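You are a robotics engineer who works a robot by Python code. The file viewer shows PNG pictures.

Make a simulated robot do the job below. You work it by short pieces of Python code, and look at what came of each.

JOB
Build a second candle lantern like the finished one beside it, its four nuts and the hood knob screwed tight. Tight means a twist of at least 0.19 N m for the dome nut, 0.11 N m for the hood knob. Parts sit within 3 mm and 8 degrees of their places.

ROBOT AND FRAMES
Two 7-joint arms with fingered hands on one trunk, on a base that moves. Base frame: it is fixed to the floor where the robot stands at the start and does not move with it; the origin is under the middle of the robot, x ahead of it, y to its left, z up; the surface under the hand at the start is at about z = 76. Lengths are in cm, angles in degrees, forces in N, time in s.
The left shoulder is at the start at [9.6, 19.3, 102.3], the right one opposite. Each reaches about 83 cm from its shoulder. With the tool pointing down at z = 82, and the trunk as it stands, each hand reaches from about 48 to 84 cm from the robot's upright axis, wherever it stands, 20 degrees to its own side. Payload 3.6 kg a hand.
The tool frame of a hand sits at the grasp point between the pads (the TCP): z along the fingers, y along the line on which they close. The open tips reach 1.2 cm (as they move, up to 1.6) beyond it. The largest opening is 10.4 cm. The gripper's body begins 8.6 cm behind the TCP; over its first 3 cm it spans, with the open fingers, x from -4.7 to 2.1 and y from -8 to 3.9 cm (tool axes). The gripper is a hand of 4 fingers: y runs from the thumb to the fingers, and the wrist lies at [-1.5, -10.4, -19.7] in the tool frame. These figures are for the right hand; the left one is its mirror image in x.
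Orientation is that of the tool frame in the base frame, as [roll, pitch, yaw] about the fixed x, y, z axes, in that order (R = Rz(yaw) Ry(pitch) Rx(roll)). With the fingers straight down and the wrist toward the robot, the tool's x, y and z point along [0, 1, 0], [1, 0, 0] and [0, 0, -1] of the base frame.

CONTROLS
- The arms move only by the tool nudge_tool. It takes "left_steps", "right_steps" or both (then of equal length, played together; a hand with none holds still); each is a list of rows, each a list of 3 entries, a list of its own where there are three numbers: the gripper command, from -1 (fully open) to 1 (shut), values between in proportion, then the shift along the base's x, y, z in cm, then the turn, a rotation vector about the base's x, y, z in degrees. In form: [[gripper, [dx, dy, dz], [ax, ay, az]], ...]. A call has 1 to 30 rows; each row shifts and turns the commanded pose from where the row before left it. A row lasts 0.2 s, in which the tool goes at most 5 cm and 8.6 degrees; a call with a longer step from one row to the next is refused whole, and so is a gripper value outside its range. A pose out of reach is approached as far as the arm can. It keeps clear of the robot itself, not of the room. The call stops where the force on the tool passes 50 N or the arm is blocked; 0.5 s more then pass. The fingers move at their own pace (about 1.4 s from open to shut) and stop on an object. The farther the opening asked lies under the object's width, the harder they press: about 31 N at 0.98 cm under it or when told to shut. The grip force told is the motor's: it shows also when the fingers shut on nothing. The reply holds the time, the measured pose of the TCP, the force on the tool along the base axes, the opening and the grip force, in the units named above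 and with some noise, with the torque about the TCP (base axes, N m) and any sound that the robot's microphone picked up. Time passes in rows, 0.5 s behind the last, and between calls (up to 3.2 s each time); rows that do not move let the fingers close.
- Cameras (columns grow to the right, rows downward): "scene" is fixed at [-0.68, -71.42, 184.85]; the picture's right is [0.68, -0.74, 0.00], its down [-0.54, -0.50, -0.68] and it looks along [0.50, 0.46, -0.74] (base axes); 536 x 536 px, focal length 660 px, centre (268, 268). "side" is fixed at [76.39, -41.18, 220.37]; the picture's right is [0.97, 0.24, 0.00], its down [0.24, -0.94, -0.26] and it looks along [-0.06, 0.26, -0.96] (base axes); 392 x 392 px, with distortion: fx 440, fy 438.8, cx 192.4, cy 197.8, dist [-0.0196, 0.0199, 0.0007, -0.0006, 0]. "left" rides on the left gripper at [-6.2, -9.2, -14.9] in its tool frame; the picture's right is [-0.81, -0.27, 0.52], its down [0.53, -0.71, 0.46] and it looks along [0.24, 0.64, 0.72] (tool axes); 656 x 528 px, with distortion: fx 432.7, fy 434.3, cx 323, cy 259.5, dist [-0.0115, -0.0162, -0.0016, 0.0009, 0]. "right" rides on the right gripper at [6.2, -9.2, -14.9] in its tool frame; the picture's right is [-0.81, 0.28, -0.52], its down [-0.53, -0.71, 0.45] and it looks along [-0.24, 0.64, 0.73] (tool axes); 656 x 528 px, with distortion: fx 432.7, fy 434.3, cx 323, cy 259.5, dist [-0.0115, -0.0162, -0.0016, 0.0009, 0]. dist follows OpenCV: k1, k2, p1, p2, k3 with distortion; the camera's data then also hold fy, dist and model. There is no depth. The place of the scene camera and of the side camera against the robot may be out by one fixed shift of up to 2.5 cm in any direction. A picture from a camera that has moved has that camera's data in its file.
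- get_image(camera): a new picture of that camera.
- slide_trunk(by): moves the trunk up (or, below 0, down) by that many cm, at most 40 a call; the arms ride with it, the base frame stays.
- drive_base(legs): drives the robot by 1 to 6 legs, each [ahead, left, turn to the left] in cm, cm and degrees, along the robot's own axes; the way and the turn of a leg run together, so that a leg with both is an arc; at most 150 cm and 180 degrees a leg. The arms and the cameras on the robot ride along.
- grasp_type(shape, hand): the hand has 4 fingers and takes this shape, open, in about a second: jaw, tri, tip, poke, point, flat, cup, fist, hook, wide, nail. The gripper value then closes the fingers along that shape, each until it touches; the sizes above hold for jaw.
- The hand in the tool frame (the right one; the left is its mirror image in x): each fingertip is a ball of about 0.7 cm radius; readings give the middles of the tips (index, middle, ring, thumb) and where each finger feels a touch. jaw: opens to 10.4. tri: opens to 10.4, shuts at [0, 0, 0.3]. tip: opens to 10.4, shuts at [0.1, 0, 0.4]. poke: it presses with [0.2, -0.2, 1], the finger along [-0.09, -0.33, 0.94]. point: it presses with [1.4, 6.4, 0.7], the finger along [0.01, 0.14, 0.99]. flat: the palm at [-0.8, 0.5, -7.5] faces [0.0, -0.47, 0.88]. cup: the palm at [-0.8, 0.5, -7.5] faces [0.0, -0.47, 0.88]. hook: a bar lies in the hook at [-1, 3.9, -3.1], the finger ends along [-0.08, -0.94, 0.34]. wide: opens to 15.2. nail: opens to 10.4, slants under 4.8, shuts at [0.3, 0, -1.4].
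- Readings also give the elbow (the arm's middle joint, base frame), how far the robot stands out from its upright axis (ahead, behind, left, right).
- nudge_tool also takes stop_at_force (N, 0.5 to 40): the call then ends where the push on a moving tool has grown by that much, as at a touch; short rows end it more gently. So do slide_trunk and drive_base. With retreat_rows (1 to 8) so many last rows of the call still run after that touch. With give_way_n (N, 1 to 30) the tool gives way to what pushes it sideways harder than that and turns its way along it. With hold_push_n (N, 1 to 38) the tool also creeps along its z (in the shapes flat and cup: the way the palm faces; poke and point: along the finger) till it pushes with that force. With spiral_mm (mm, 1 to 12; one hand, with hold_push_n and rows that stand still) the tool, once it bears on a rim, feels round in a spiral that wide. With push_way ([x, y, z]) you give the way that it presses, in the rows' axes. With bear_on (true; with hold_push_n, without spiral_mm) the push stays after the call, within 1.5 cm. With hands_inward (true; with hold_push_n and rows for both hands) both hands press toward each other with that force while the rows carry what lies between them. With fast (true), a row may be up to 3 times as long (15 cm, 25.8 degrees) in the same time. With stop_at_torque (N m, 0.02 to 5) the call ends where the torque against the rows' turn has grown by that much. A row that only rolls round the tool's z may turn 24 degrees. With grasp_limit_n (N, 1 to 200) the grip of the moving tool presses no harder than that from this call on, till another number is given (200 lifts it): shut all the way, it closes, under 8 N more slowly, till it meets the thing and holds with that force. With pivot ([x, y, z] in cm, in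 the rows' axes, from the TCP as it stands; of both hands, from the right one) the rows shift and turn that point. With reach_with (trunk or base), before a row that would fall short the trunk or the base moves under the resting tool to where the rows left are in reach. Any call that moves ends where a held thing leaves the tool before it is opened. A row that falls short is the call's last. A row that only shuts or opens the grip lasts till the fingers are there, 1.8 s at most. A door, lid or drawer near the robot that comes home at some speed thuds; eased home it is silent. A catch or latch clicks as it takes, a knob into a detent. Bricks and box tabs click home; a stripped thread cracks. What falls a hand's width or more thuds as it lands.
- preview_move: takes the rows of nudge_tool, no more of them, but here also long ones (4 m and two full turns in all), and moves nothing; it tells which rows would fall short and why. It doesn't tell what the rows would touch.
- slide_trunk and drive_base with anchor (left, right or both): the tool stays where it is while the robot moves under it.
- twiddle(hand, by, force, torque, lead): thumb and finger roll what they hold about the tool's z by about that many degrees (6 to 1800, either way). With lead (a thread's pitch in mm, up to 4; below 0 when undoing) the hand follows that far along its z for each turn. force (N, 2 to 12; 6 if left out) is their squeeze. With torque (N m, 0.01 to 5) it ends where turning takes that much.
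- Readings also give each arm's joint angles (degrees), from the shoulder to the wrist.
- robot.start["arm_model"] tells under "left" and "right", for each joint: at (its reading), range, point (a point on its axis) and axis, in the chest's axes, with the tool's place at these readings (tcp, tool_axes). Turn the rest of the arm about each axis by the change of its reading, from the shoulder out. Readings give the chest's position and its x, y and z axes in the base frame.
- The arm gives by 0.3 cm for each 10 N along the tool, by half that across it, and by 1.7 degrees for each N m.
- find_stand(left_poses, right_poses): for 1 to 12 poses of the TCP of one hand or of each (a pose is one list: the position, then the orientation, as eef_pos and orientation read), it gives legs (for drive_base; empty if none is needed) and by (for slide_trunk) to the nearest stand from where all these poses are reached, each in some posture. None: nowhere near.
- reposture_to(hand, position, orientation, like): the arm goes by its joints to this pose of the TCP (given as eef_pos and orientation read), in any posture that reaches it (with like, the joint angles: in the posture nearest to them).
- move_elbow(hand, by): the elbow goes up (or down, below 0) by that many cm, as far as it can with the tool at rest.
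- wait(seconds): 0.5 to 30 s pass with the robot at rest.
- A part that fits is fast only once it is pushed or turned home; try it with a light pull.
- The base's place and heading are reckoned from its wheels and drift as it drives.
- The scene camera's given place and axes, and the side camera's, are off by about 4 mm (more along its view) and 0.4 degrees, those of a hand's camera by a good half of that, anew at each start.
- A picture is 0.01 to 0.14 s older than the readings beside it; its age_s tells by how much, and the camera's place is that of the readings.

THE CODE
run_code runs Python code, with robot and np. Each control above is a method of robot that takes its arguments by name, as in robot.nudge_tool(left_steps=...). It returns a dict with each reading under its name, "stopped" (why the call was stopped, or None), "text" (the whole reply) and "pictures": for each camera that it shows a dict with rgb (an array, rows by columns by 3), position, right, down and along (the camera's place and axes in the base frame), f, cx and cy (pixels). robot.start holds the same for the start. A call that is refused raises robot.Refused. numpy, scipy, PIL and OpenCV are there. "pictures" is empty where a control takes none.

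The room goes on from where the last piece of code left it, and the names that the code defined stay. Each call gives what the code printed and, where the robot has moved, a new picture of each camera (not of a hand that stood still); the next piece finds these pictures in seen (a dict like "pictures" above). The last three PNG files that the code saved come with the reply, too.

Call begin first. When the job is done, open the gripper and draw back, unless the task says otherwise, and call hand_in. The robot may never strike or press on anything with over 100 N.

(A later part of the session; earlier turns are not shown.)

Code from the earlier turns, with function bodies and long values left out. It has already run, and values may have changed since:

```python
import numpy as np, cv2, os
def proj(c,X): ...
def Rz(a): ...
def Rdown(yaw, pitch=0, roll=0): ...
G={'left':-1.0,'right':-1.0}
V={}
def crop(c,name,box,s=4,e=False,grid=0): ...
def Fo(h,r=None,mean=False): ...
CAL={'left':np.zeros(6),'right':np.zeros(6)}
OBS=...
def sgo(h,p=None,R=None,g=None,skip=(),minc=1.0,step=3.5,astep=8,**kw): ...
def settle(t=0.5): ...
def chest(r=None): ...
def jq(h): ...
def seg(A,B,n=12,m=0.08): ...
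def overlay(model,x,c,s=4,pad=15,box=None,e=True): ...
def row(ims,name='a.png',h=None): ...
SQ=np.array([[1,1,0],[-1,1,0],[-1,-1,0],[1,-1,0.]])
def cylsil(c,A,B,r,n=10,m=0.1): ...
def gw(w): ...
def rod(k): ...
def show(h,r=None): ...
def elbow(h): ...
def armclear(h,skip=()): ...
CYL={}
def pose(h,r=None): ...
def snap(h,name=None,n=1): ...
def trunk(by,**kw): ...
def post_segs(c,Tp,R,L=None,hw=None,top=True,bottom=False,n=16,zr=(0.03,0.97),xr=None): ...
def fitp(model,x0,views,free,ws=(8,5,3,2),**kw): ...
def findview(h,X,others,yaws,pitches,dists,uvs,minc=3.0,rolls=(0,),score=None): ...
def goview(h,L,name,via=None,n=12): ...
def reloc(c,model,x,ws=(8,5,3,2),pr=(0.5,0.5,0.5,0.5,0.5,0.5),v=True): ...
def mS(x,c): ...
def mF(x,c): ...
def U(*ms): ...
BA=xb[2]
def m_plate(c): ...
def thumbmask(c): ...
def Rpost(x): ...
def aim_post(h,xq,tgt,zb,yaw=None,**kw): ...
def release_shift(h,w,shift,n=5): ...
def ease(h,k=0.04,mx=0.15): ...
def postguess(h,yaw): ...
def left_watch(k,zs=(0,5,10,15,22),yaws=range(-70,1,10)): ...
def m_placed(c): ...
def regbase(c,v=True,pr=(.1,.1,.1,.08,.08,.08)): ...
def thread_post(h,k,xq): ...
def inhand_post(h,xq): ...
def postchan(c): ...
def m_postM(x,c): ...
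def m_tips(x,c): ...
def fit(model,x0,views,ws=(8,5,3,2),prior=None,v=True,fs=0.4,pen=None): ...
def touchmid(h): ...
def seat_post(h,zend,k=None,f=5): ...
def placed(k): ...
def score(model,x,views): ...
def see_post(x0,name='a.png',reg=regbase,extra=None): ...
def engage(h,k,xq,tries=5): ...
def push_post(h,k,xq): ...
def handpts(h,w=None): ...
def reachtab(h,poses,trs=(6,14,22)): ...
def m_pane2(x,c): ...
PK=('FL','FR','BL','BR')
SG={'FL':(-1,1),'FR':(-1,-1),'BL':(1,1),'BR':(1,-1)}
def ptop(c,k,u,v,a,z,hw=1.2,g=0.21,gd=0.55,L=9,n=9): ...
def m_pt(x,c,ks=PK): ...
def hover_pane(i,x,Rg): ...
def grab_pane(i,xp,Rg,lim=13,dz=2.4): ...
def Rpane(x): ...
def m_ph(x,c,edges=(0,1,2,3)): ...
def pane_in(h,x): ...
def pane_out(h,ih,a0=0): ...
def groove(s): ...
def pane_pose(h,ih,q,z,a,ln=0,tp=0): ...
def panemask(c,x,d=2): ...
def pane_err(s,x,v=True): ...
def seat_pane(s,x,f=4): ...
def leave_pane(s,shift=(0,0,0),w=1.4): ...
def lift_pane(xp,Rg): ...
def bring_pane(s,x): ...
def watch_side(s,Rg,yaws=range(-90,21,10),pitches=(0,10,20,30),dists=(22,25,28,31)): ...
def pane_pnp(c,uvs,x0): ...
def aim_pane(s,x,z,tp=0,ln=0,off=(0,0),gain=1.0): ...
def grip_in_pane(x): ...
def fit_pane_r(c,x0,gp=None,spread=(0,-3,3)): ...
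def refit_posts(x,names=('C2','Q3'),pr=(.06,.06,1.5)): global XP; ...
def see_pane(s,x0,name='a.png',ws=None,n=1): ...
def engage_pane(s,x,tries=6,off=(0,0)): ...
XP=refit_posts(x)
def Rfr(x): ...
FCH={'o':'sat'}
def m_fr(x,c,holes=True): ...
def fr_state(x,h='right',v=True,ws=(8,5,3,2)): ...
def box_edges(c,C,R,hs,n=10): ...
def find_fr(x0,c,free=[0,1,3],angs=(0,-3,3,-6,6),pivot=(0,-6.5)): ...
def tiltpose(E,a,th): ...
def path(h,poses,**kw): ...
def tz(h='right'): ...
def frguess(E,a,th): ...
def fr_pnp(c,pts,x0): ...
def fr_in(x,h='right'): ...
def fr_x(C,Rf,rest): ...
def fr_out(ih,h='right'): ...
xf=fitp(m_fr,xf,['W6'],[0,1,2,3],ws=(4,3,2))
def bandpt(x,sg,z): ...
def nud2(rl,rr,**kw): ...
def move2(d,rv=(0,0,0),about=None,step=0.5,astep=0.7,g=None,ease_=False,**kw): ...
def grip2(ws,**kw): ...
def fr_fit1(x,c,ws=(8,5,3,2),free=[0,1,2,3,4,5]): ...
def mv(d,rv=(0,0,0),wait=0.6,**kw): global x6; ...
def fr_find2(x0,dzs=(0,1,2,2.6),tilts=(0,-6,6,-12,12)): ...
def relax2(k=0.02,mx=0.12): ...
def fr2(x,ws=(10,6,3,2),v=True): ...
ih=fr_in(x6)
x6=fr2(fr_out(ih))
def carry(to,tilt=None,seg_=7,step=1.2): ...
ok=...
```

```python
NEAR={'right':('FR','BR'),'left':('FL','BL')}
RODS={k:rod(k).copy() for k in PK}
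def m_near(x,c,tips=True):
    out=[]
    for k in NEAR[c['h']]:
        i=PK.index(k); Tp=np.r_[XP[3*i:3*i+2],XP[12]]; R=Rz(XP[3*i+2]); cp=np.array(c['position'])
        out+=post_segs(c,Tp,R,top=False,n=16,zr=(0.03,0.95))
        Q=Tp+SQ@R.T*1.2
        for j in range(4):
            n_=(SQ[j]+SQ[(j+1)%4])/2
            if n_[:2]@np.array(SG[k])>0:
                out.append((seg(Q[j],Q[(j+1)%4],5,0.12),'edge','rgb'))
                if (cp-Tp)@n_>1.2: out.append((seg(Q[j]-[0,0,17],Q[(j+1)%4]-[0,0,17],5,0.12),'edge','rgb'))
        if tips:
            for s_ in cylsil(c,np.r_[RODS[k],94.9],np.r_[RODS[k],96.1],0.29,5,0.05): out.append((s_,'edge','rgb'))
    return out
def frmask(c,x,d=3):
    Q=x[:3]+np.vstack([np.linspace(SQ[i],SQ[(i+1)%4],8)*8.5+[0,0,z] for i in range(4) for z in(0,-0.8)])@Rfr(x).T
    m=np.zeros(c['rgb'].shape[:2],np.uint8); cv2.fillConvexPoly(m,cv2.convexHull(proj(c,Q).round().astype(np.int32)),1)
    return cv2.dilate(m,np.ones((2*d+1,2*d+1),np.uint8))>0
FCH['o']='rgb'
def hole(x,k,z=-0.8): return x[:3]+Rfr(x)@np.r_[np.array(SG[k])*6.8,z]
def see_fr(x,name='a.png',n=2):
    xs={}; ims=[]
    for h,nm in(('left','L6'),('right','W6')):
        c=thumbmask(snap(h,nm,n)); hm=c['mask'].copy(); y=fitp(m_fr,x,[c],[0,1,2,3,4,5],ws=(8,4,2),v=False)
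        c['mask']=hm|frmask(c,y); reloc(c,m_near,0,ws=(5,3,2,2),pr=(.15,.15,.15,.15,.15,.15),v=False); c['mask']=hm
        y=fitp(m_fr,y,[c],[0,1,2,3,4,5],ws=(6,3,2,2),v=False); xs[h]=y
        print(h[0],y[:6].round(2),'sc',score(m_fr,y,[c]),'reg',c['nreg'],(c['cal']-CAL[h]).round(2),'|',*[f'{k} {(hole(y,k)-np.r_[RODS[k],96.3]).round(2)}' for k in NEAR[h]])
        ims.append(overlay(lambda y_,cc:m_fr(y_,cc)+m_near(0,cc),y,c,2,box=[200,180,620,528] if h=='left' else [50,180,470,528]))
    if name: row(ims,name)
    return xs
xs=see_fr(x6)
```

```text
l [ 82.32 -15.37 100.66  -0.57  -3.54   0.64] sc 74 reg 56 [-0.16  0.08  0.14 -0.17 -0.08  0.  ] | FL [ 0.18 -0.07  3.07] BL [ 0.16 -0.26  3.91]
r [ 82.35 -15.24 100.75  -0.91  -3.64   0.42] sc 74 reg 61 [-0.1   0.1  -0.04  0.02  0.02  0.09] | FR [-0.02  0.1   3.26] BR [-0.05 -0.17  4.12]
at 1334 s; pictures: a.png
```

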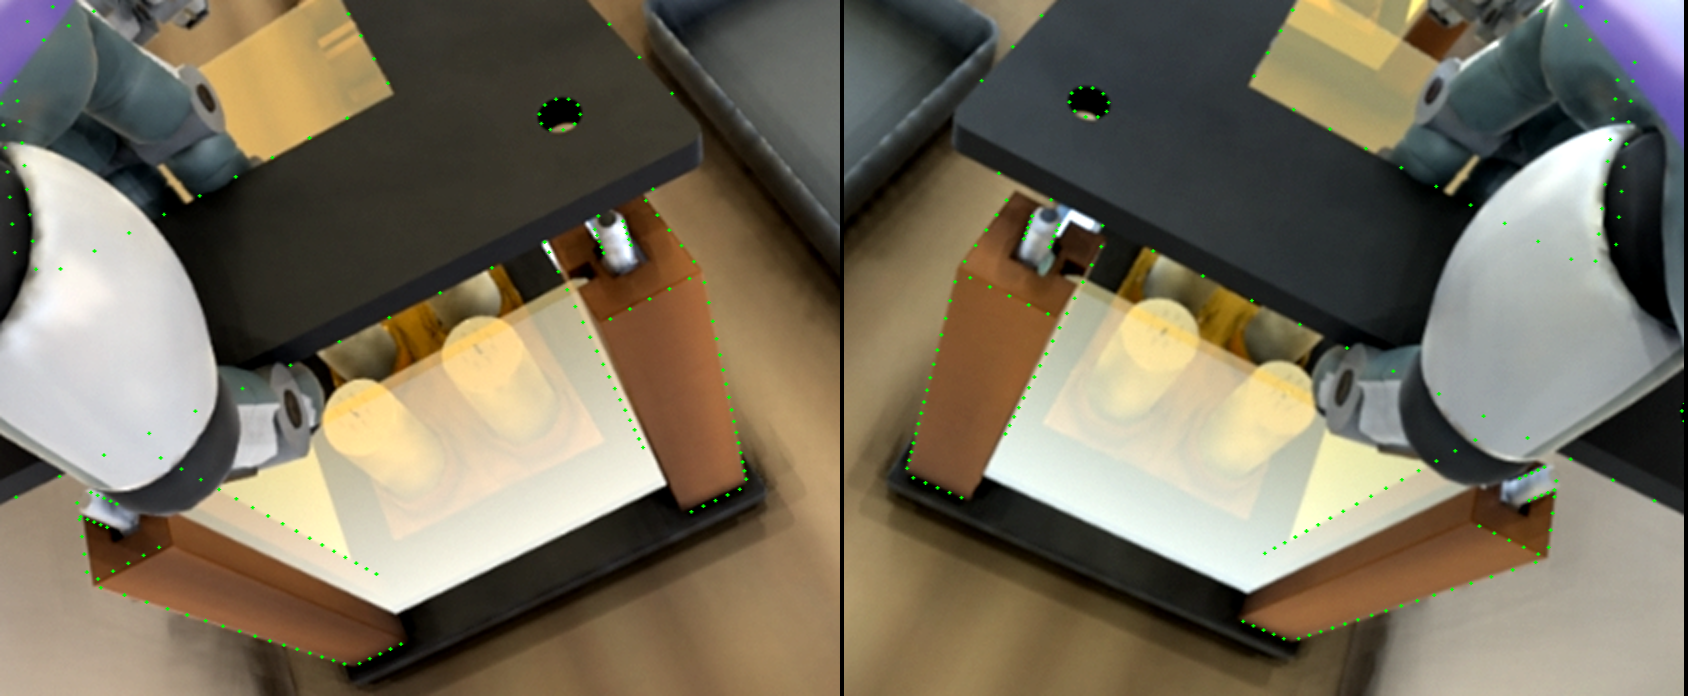

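```python
def m_near(x,c,tips=True):
    out=[]
    for k in NEAR[c['h']]:
        i=PK.index(k); Tp=np.r_[XP[3*i:3*i+2],XP[12]]; R=Rz(XP[3*i+2]); cp=np.array(c['position']); nu=np.array([SG[k][0],0,0.]); nv=np.array([0,SG[k][1],0.]); dn=np.array([0,0,-17.])
        A,B,C,Gq=[Tp+R@q for q in((nv+nu)*1.2,(nv-nu)*1.2,(nu-nv)*1.2,-nu*1.2+nv*0.21)]; d=(cp-Tp)@nu
        L=[A,B]+([C] if d>1.5 else [])+([Gq] if d<-1.8 else [])
        if d<-1.8: L=[A,Gq]
        if d>1.5: L=[C,B]
        for q in L: out.append((seg(q+dn*0.04,q+dn*0.95,16,0),'edge','rgb'))
        out+=[(seg(A,B,5,0.12),'edge','rgb'),(seg(A+dn,B+dn,5,0.12),'edge','rgb')]
        if d<1.0: out.append((seg(A,C,5,0.12),'edge','rgb'))
        if tips:
            for s_ in cylsil(c,np.r_[RODS[k],94.9],np.r_[RODS[k],96.1],0.29,5,0.05): out.append((s_,'edge','rgb'))
    k1,k2=NEAR[c['h']]; sv=SG[k1][1]; a_=np.r_[(RODS[k1]+RODS[k2])/2+[0,sv*0.15],77.5]; t=np.r_[RODS[k2]-RODS[k1],0]/13.6
    out.append((seg(a_-t*5.2,a_+t*5.2,12),'edge','rgb'))
    return out
def fr_err(xs):
    E={k:hole(xs[h],k)-np.r_[RODS[k],96.3] for h in NEAR for k in NEAR[h]}
    front=(E['FL']+E['FR'])/2; back=(E['BL']+E['BR'])/2
    yaw=np.degrees(0.5*(-(E['FL'][0]-E['FR'][0])/13.6+(back[1]-front[1])/13.6))
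    print('   front',front.round(2),'back',back.round(2),'yaw',yaw.round(2),'L-R dz',(E['FL'][2]-E['FR'][2]).round(2)); return front,back,yaw,E
def fr_aim(xs,zf,gain=1.0,tilt=None,**kw):
    global x6
    front,back,yaw,E=fr_err(xs); x6=(xs['left']+xs['right'])/2; ih=fr_in(x6); fm=(hole(x6,'FL')+hole(x6,'FR'))/2
    rv=np.array([-np.degrees((E['FL'][2]-E['FR'][2])/13.6)*0.5*gain,0 if tilt is None else tilt-x6[4],-yaw*gain])
    r=move2(np.r_[-front[:2]*gain,zf-front[2]],rv,about=fm,step=0.5,astep=0.5,**kw); settle(0.8); x6=fr_out(ih)
    print('   F',Fo('left',None,True).round(1),Fo('right',None,True).round(1),armclear('left')); return see_fr(x6)
xs=see_fr(x6); xs=fr_aim(xs,1.8); xs=fr_aim(xs,0.9,0.8); fr_err(xs)
```

```text
l [ 82.3  -15.43 100.55  -0.65  -3.62   0.48] sc 75 reg 68 [-0.14  0.05  0.26 -0.07 -0.15 -0.12] | FL [ 0.18 -0.12  2.97] BL [ 0.15 -0.33  3.83]
r [ 82.36 -15.24 100.76  -0.94  -3.65   0.27] sc 73 reg 79 [-0.12  0.14 -0.05 -0.09 -0.04  0.04] | FR [-0.02  0.11  3.25] BR [-0.05 -0.17  4.12]
   front [ 0.08 -0.    3.11] back [ 0.05 -0.25  3.97] yaw -0.93 L-R dz -0.28
   F [ 0.2  2.4 -2. ] [-0.3 -2.3 -2.1] (4.5, 'finknob')
l [ 82.27 -15.31  99.27   0.58  -3.61  -0.13] sc 78 reg 56 [-0.09  0.06  0.23 -0.08 -0.07 -0.12] | FL [-0.01 -0.13  1.75] BL [-0.04 -0.05  2.61]
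r [ 82.34 -15.13  99.45   0.3   -3.62  -0.43] sc 74 reg 76 [-0.03  0.11 -0.03 -0.09 -0.06 -0.05] | FR [0.11 0.09 1.87] BR [0.08 0.1  2.73]
   front [ 0.05 -0.02  1.81] back [0.02 0.03 2.67] yaw 0.35 L-R dz -0.12
   F [ 0.3  0.8 -2.5] [-0.6 -0.9 -1.9] (4.0, 'finknob')
l [ 82.26 -15.34  98.44   0.42  -3.37  -0.79] sc 77 reg 55 [-0.13 -0.02  0.14 -0.06 -0.05 -0.18] | FL [-0.01 -0.14  1.03] BL [-0.03 -0.1   1.83]
r [ 82.36 -15.18  98.58   0.41  -3.28  -1.02] sc 72 reg 72 [ 0.04  0.17 -0.04 -0.1  -0.01 -0.05] | FR [0.14 0.03 0.97] BR [0.12 0.07 1.75]
   front [ 0.07 -0.05  1.  ] back [ 0.04 -0.01  1.79] yaw 0.41 L-R dz 0.06
at 1337 s; pictures: scene, right, left, side, a.png
```

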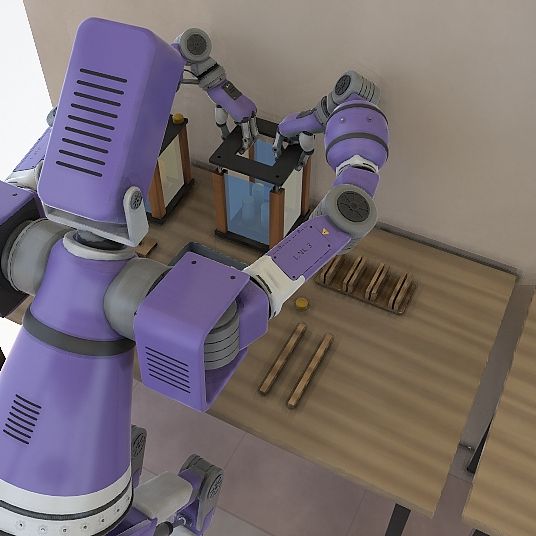

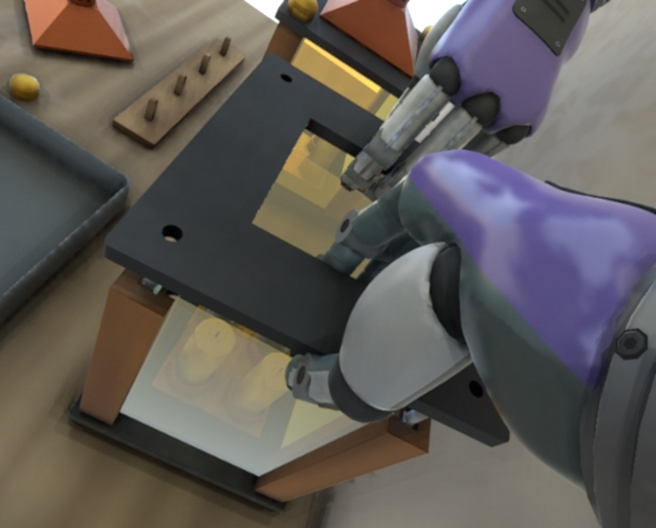

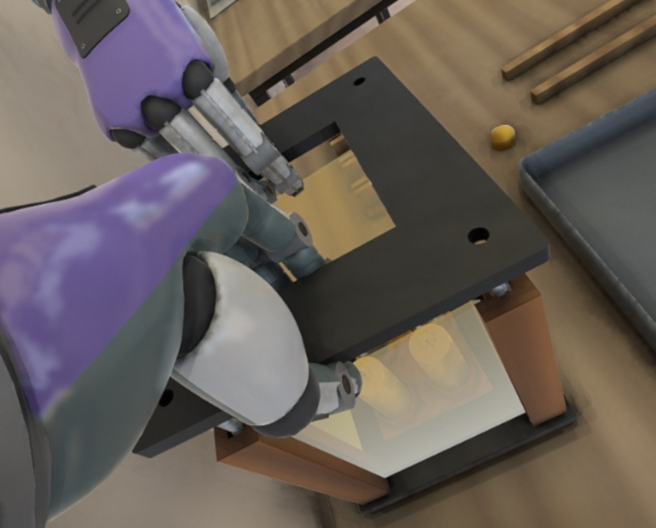

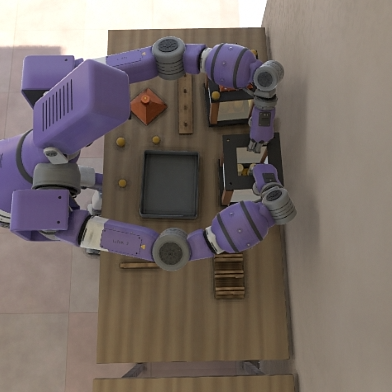

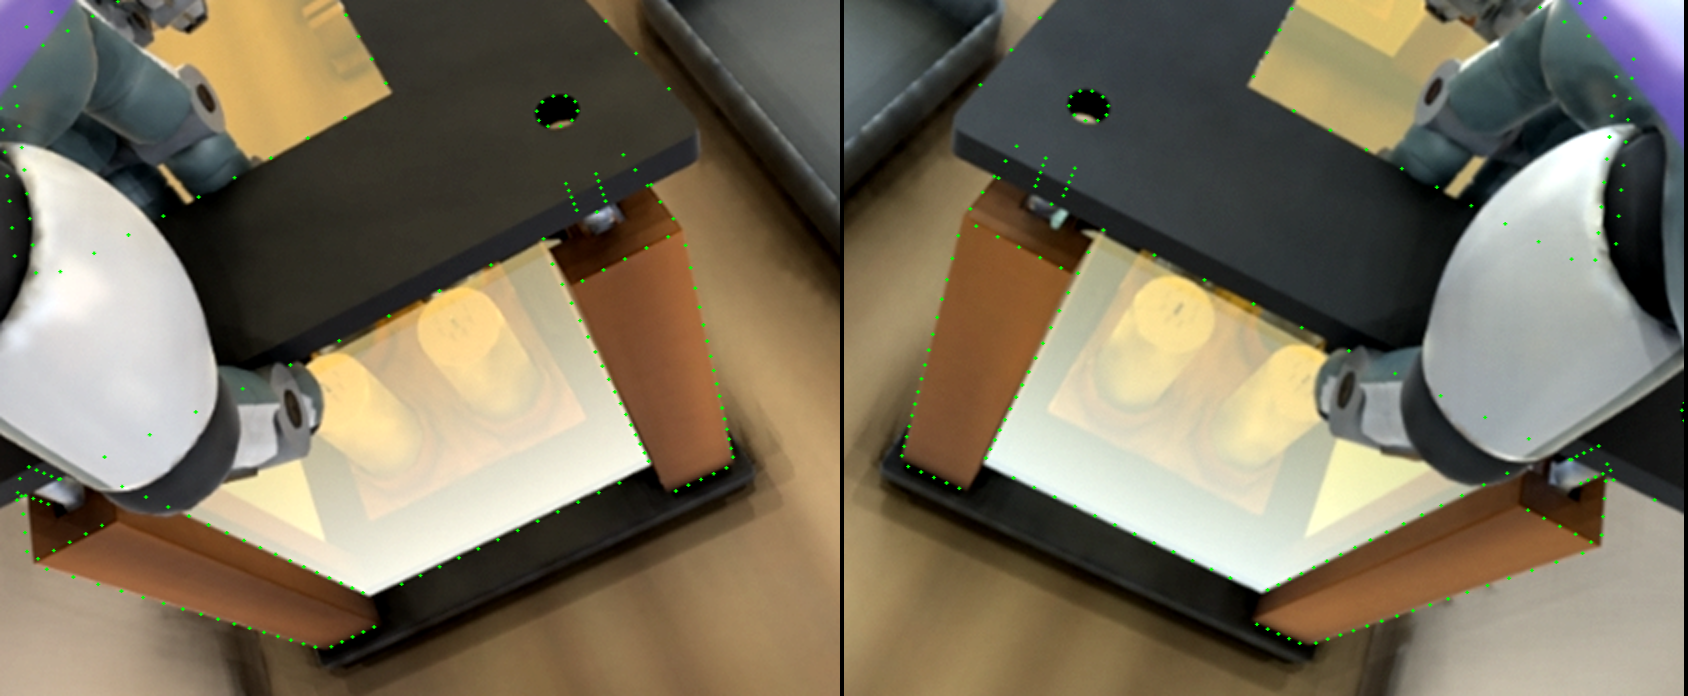

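```python
for k in PK: i=PK.index(k); RODS[k]=(rod(k)+XP[3*i:3*i+2])/2
xs=fr_aim(xs,0.3,0.8); front,back,yaw,E=fr_err(xs)
if np.abs(front[:2]).max()>0.05 or abs(yaw)>0.3: xs=fr_aim(xs,0.25,0.7); front,back,yaw,E=fr_err(xs)
def fr_down(dz,f=3.5):
    global x6
    x6=(xs['left']+xs['right'])/2; ih=fr_in(x6); r=move2([0,0,-dz],step=0.1,stop_at_force=f); settle(0.8); x6=fr_out(ih)
    print('   F',Fo('left',None,True).round(1),Fo('right',None,True).round(1),'expected',x6[:6].round(2),tz('left'),tz('right')); y=see_fr(x6,'b.png'); fr_err(y)
    ims=[]
    for h,nm in(('left','L6'),('right','W6')):
        uv=proj(V[nm],hole(y[h],NEAR[h][0],0))[0]; ims.append(crop(V[nm],None,[uv[0]-40,uv[1]-25,uv[0]+40,uv[1]+55],6,True))
    row(ims); return y
xs=fr_down(front[2]+0.55)
```

```text
front [ 0.05 -0.04  1.  ] back [0.03 0.02 1.79] yaw 0.37 L-R dz 0.06
   F [ 0.2  2.4 -2.7] [-0.4 -2.4 -2. ] (3.5, 'finknob')
l [ 82.2  -15.28  97.73   0.08  -3.32  -0.81] sc 79 reg 51 [-0.1  -0.03  0.14 -0.02 -0.07 -0.17] | FL [-0.03 -0.02  0.34] BL [-0.07 -0.02  1.13]
r [ 82.29 -15.13  97.85   0.19  -3.22  -0.99] sc 73 reg 74 [-0.    0.11 -0.01 -0.1  -0.03 -0.1 ] | FR [0.01 0.13 0.25] BR [0.01 0.12 1.02]
   front [-0.01  0.06  0.29] back [-0.03  0.05  1.07] yaw 0.07 L-R dz 0.09
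   front [-0.01  0.06  0.29] back [-0.03  0.05  1.07] yaw 0.07 L-R dz 0.09
   F [ 0.3  2.8 -2. ] [-0.3 -3.3 -2.4] (3.6, 'finknob')
l [ 82.2  -15.35  97.69   0.41  -3.45  -0.44] sc 74 reg 52 [-0.08 -0.01  0.16 -0.03 -0.08 -0.16] | FL [-0.06 -0.12  0.23] BL [-0.1  -0.05  1.05]
r [ 82.3  -15.19  97.8    0.44  -3.35  -0.65] sc 72 reg 74 [ 0.02  0.16  0.03 -0.14 -0.06 -0.09] | FR [0.05 0.03 0.23] BR [0.04 0.07 1.02]
   front [-0.01 -0.05  0.23] back [-0.03  0.01  1.04] yaw 0.36 L-R dz 0.01
   F [ 0.6  2.  -2.3] [-0.4 -2.2 -2.6] expected [ 82.27 -15.24  96.92   0.42  -3.37  -0.57] [-1.43, None, None, -1.79] [-1.35, -1.58, None, -1.72]
l [ 82.24 -15.25  96.91   0.17  -3.91  -0.32] sc 78 reg 46 [-0.06  0.06  0.16 -0.04 -0.05 -0.25] | FL [ 0.01 -0.   -0.62] BL [-0.03  0.01  0.31]
r [ 82.31 -15.13  97.01   0.17  -3.87  -0.55] sc 74 reg 71 [ 0.02  0.14 -0.02 -0.14 -0.08 -0.05] | FR [ 0.04  0.12 -0.61] BR [0.03 0.1  0.31]
   front [ 0.03  0.06 -0.61] back [0.   0.05 0.31] yaw 0.05 L-R dz -0.01
at 1343 s; pictures: scene, right, left, side, b.png, a.png
```

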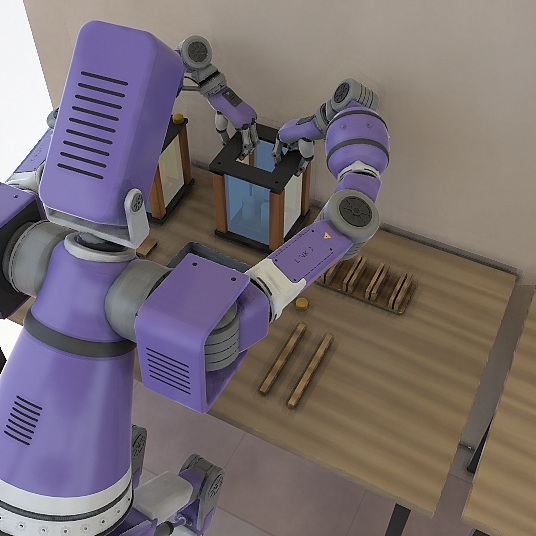

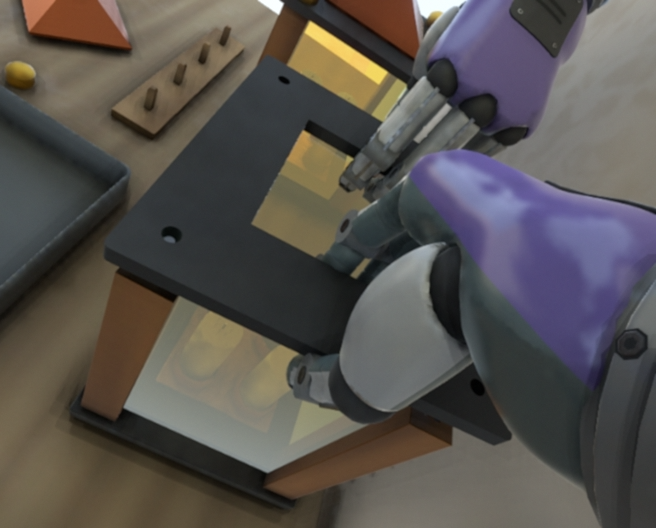

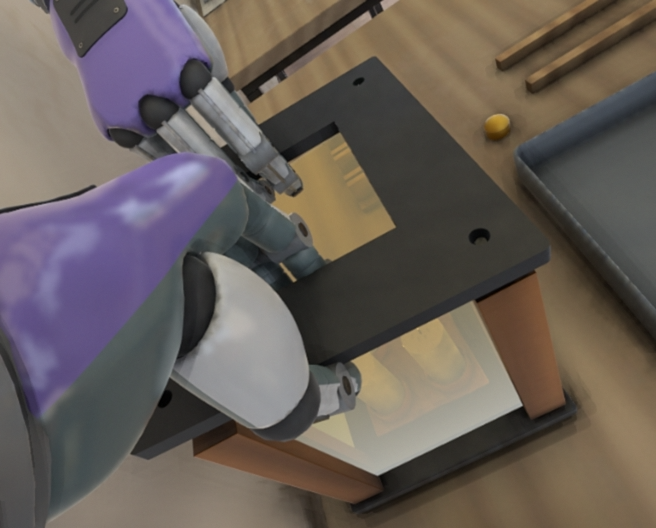

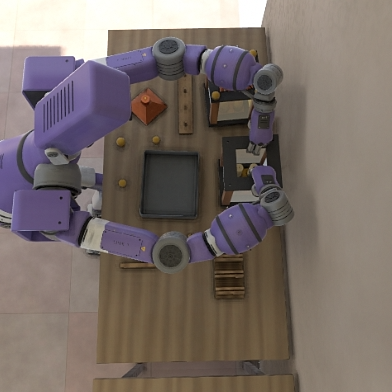

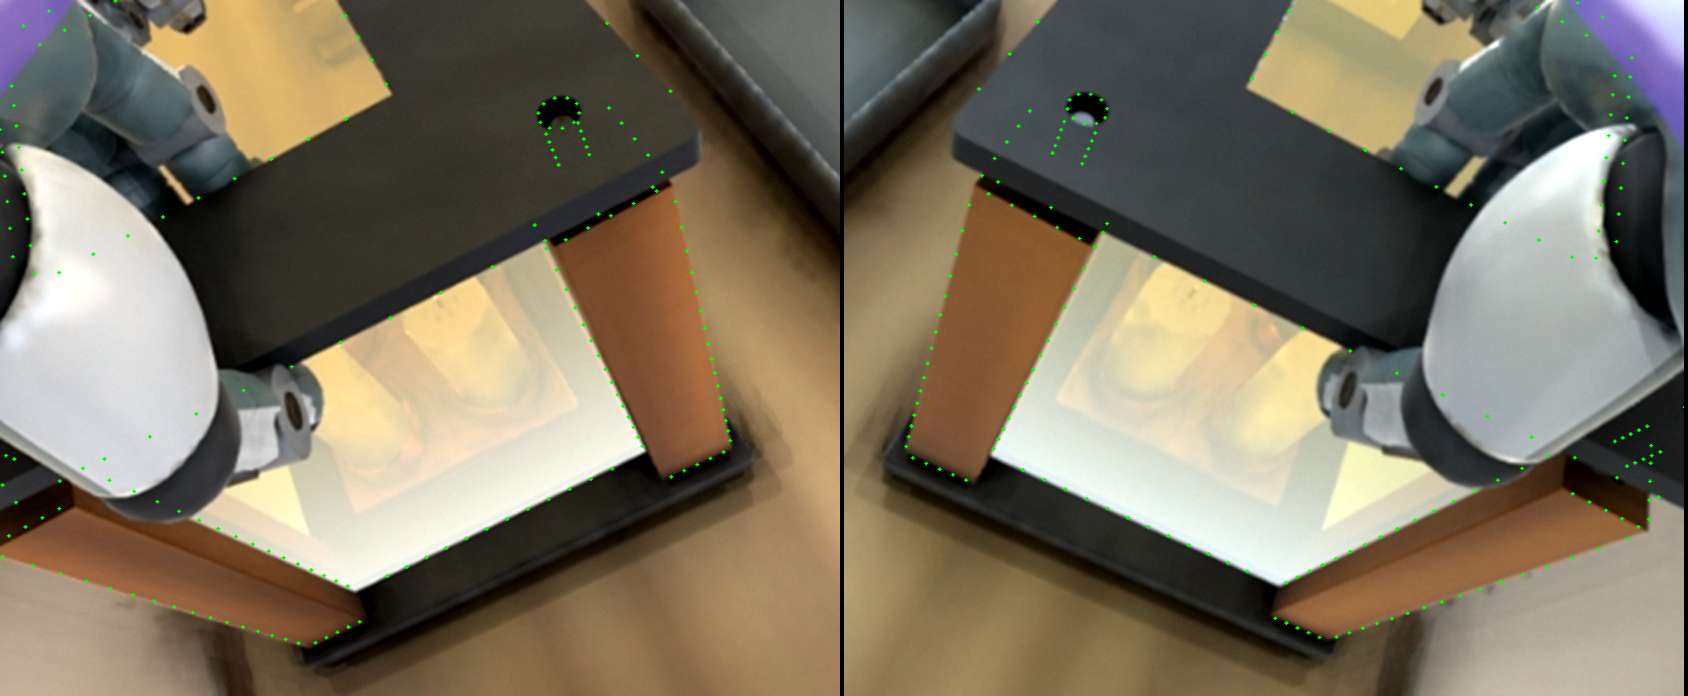

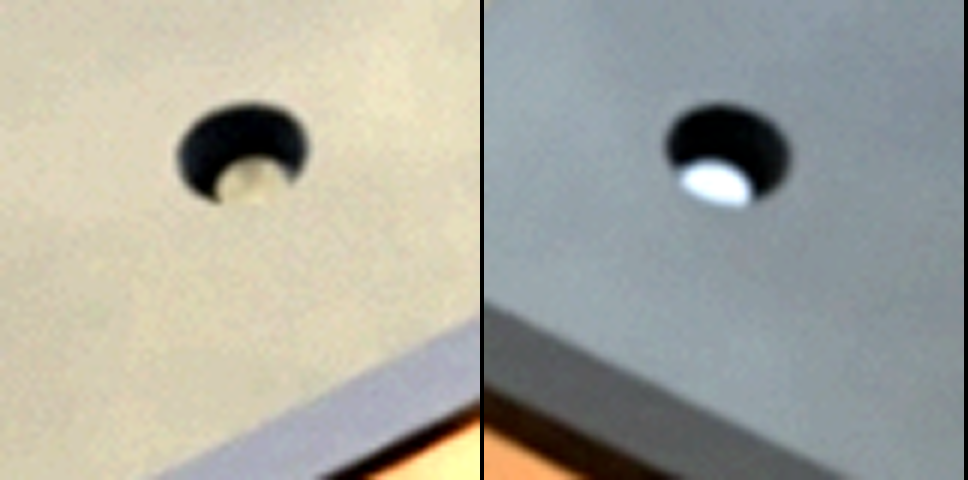

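```python
xs=fr_down(0.95); show('left'); show('right'); print(armclear('left'))
```

```text
F [-0.3  0.9 -2.4] [-0.5 -1.4 -2.4] expected [ 82.28 -15.16  96.06   0.14  -3.92  -0.45] [-1.37, None, None, -1.76] [-1.37, -1.56, None, -1.67]
l [ 82.25 -15.29  95.83  -0.03  -3.85  -0.51] sc 65 reg 50 [-0.03  0.13  0.25 -0.11 -0.04 -0.2 ] | FL [ 0.04 -0.01 -1.67] BL [ 0.   -0.05 -0.75]
r [ 82.31 -15.05  96.03  -0.03  -3.74  -1.07] sc 62 reg 64 [-0.04  0.12  0.01 -0.12 -0.05 -0.09] | FR [ 0.02  0.23 -1.64] BR [ 0.01  0.17 -0.75]
   front [ 0.03  0.11 -1.65] back [ 0.01  0.06 -0.75] yaw -0.15 L-R dz -0.02
l p [82.65 -8.46 93.85] ypr [-90.2   2.4  -4.2] F [-0.3  0.9 -2.4] M [-0.01 -0.02  0.14] w 2.26 gf 13.6 touch [[-1.01, 2.23, -1.37], None, None, [0.0, -1.83, -1.76]]
r p [ 82.7  -21.75  93.81] ypr [89.3  3.4  4.1] F [-0.5 -1.4 -2.4] M [ 0.03 -0.01 -0.06] w 2.14 gf 13.9 touch [[1.02, 2.26, -1.37], [-0.69, 2.23, -1.56], None, [0.09, -1.83, -1.67]]
(2.7, 'finknob')
at 1346 s; pictures: scene, right, left, side, b.png, a.png
```

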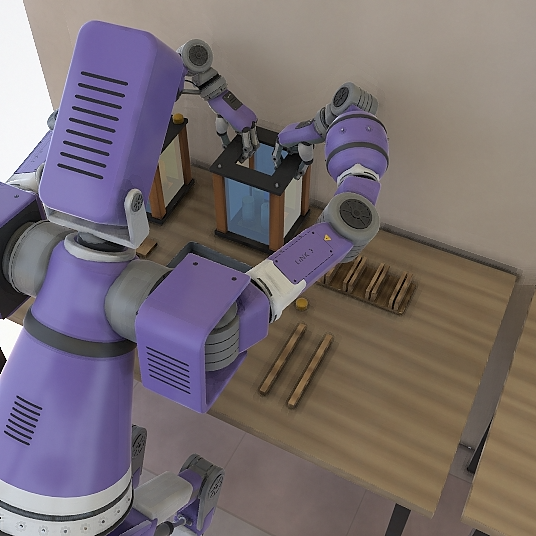

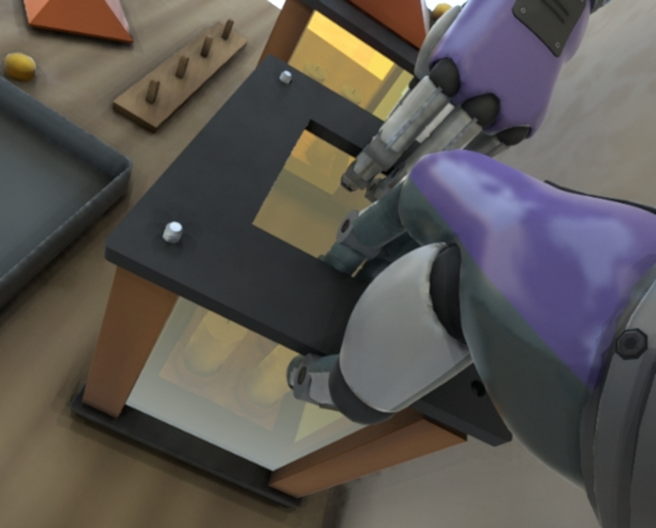

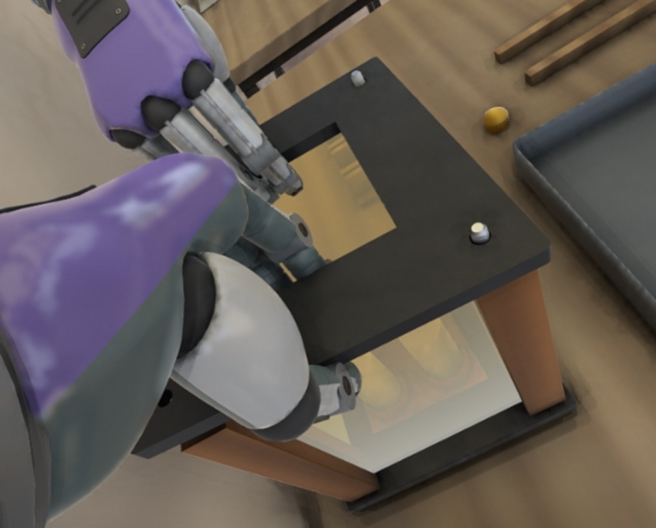

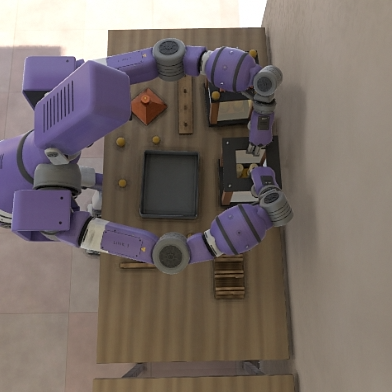

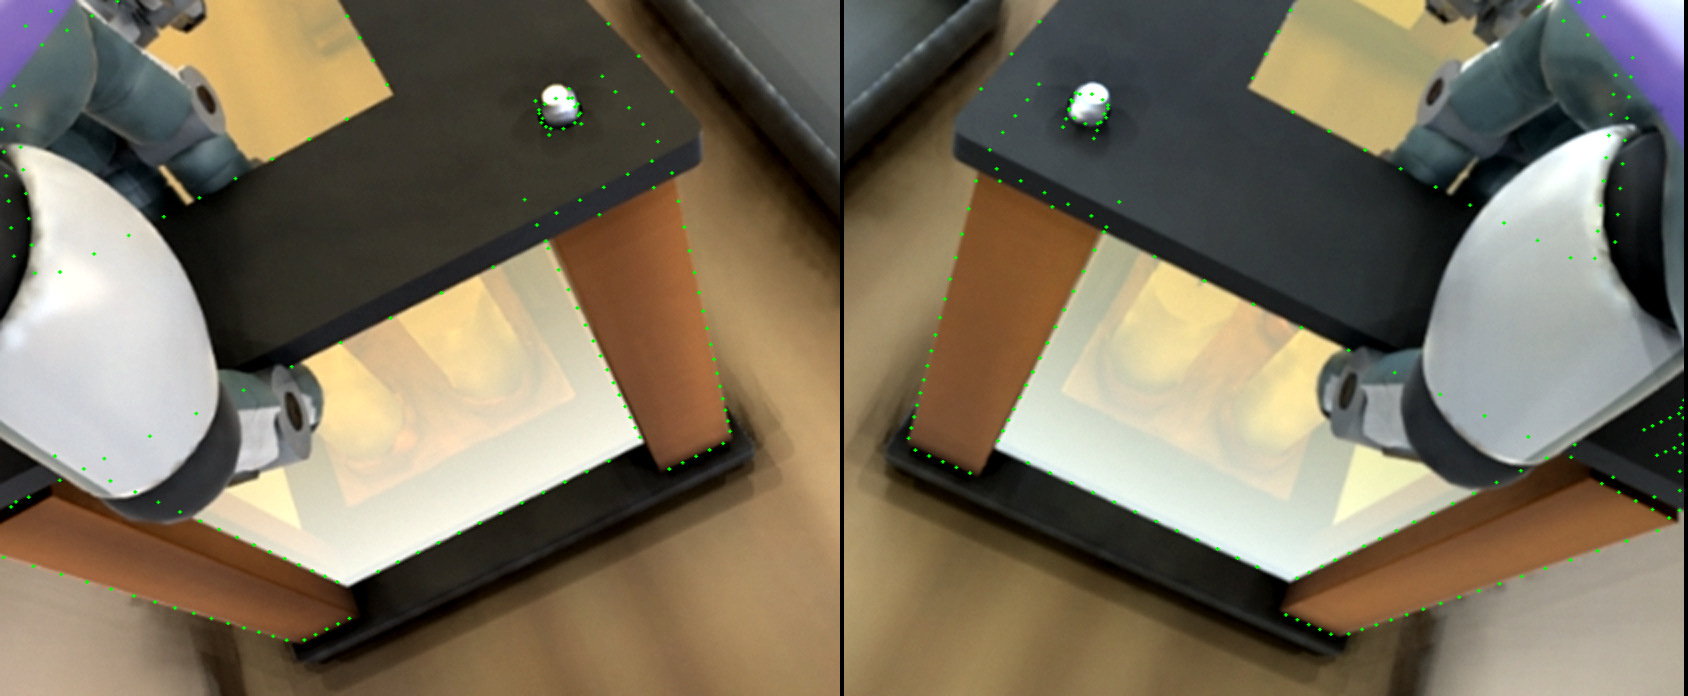

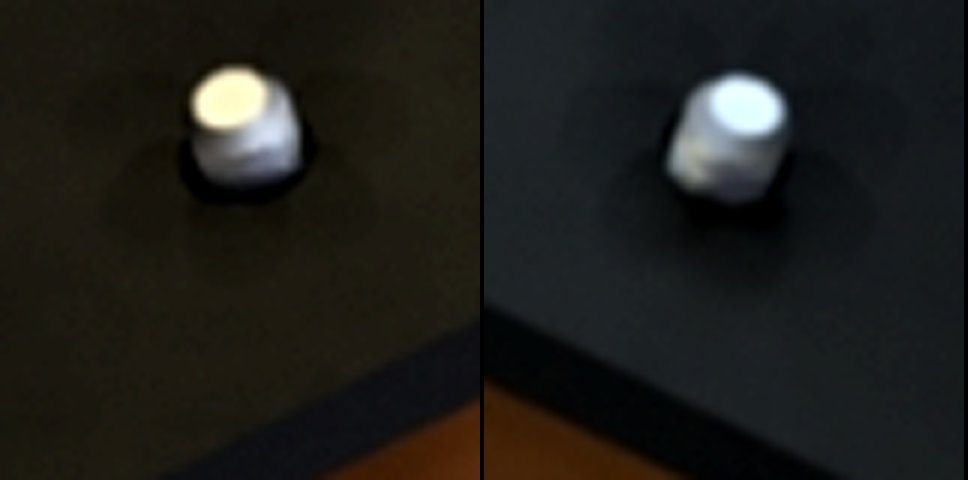

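```python
r=move2([0,0,-0.2],step=0.1,stop_at_force=3)
grip2(list(np.linspace(2.3,4.9,14))+[4.9,4.9]); settle(1.0); show('left'); show('right')
x6=np.r_[82.3,-15.22,95.3,0.2,0,0,xf[6:]]; xs=see_fr(x6); fr_err(xs)
r=move2([0,0,4.5],step=0.3,stop_at_force=3); show('left'); show('right')
if not r['stopped']:
    nud2([[G['left'],[-1,1,1],[0,0,0]]]*3,[[G['right'],[-1,-1,1],[0,0,0]]]*3); settle()
```

```text
l p [82.62 -8.5  93.61] ypr [-90.3   2.4  -4.2] F [-0.  -0.  -0.2] M [-0.01 -0.02  0.01] w 4.84 gf 0.0 
r p [ 82.72 -21.72  93.61] ypr [89.4  3.4  4.1] F [-0.1  0.  -0.2] M [ 0.01  0.02 -0.02] w 4.79 gf 0.1 
l [ 82.27 -15.34  95.14   0.11  -0.2    0.15] sc 67 reg 46 [-0.08  0.    0.21 -0.11 -0.02 -0.18] | FL [-0.01 -0.09 -2.  ] BL [-0.02 -0.09 -1.95]
r [ 82.34 -15.14  95.2    0.07  -0.04  -0.27] sc 57 reg 56 [ 0.02  0.01 -0.02 -0.11  0.02 -0.05] | FR [-0.01  0.12 -1.94] BR [ 0.01  0.08 -1.93]
   front [-0.01  0.02 -1.97] back [-0.01 -0.   -1.94] yaw -0.04 L-R dz -0.06
l p [82.62 -8.49 98.13] ypr [-90.3   2.5  -4.2] F [-0.  -0.9  0.8] M [ 0.01 -0.    0.01] w 4.84 gf 0.1 
r p [ 82.71 -21.74  98.1 ] ypr [89.4  3.4  4.1] F [0.1 0.3 0.1] M [ 0.01 -0.    0.01] w 4.8 gf 0.1
at 1357 s; pictures: scene, right, left, side, a.png
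```

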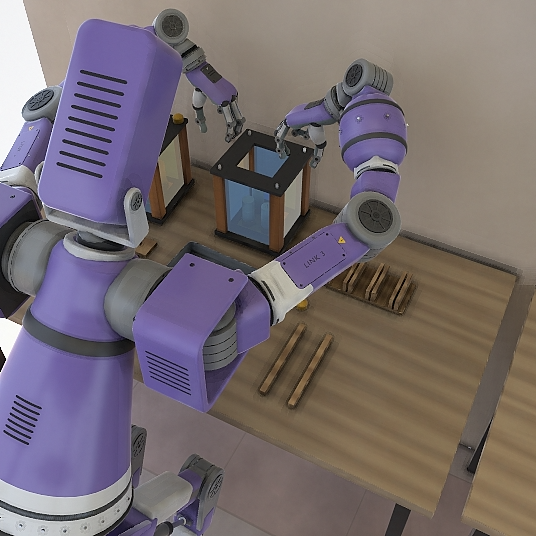

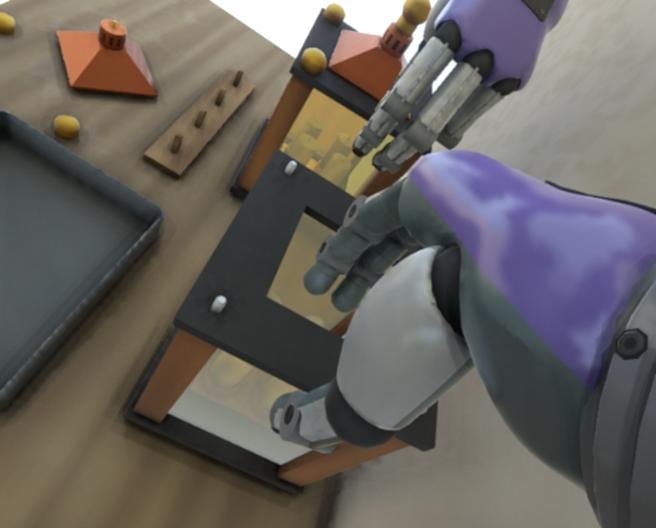

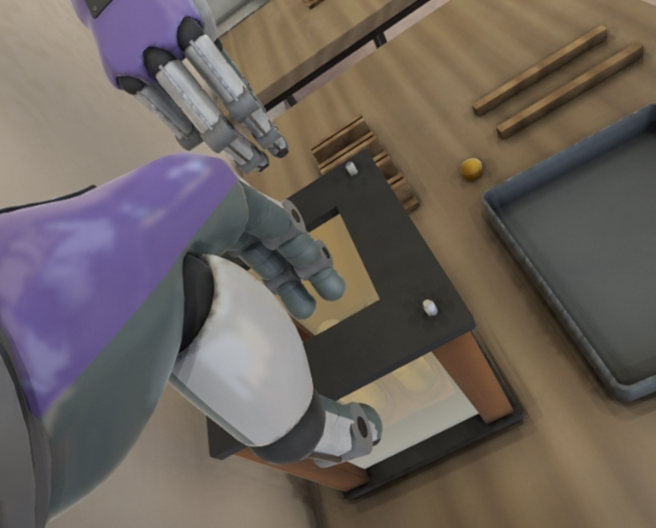

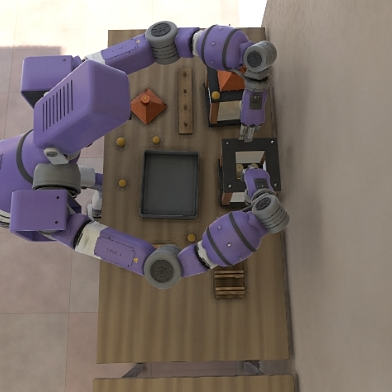

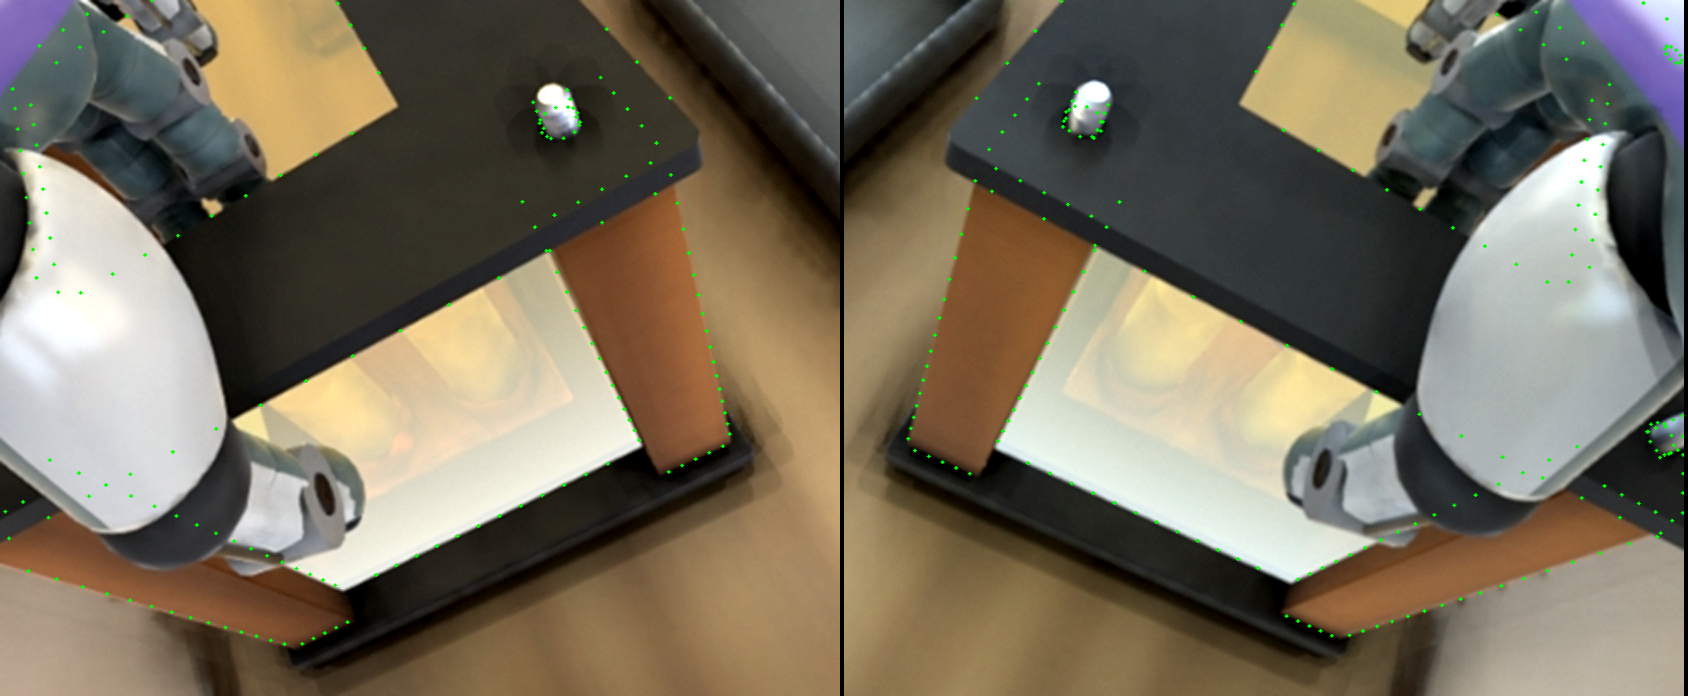

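```python
for k in list(OBS):
    if k in PK or k.startswith('post') or k in('pB','pF','pL','pR'): OBS.pop(k)
CYL.clear(); OBS['lan']=(73.8,90.9,-23.8,-6.7,76,95.25)
for k in PK: CYL['r'+k]=(RODS[k][0],RODS[k][1],0.3,96.2)
sgo('left',[72,-2,106],Rdown(-55,0)); sgo('right',[70,-30,103],Rdown(55,0))
trunk(6); settle()
L=findview('right',[64,-33.9,77],[pose('left')],range(10,81,10),(0,15,30),(17,19),[(190,250)],minc=2.0); goview('right',L,'U0')
L=findview('left',[72,8.2,96.5],[pose('right')],range(-10,61,10),(15,30,45),(17,19),[(460,250)],minc=2.5,score=lambda v,d:d+30*abs(v[2])); goview('left',L,'U1')
ims=[]
for n,X in(('U0',[64,-33.9,77]),('U1',[72,8.2,96.5])):
    uv=proj(V[n],np.array(X))[0]; ims.append(crop(V[n],None,[uv[0]-60,uv[1]-60,uv[0]+60,uv[1]+60],6,True,grid=20))
row(ims)
```

```text
l p [ 72.02  -2.07 106.01] ypr [-54.9   0.1   0.1] F [ 0.2  0.4 -0.7] M [ 0.   -0.03  0.01] w 4.84 gf 0.0 
r p [ 70.03 -29.99 102.96] ypr [55.   0.1 -0. ] F [-0.8  0.6 -0.2] M [ 0.01 -0.03  0.02] w 4.8 gf 0.1 
trunk None [28.94, -7.39, 116.1]
no view
no view
Traceback (most recent call last):
  File "code185", line 11, in <module>
    uv=proj(V[n],np.array(X))[0]; ims.append(crop(V[n],None,[uv[0]-60,uv[1]-60,uv[0]+60,uv[1]+60],6,True,grid=20))
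            ~^^^
KeyError: 'U0'
at 1362 s; pictures: scene, right, left, side
```

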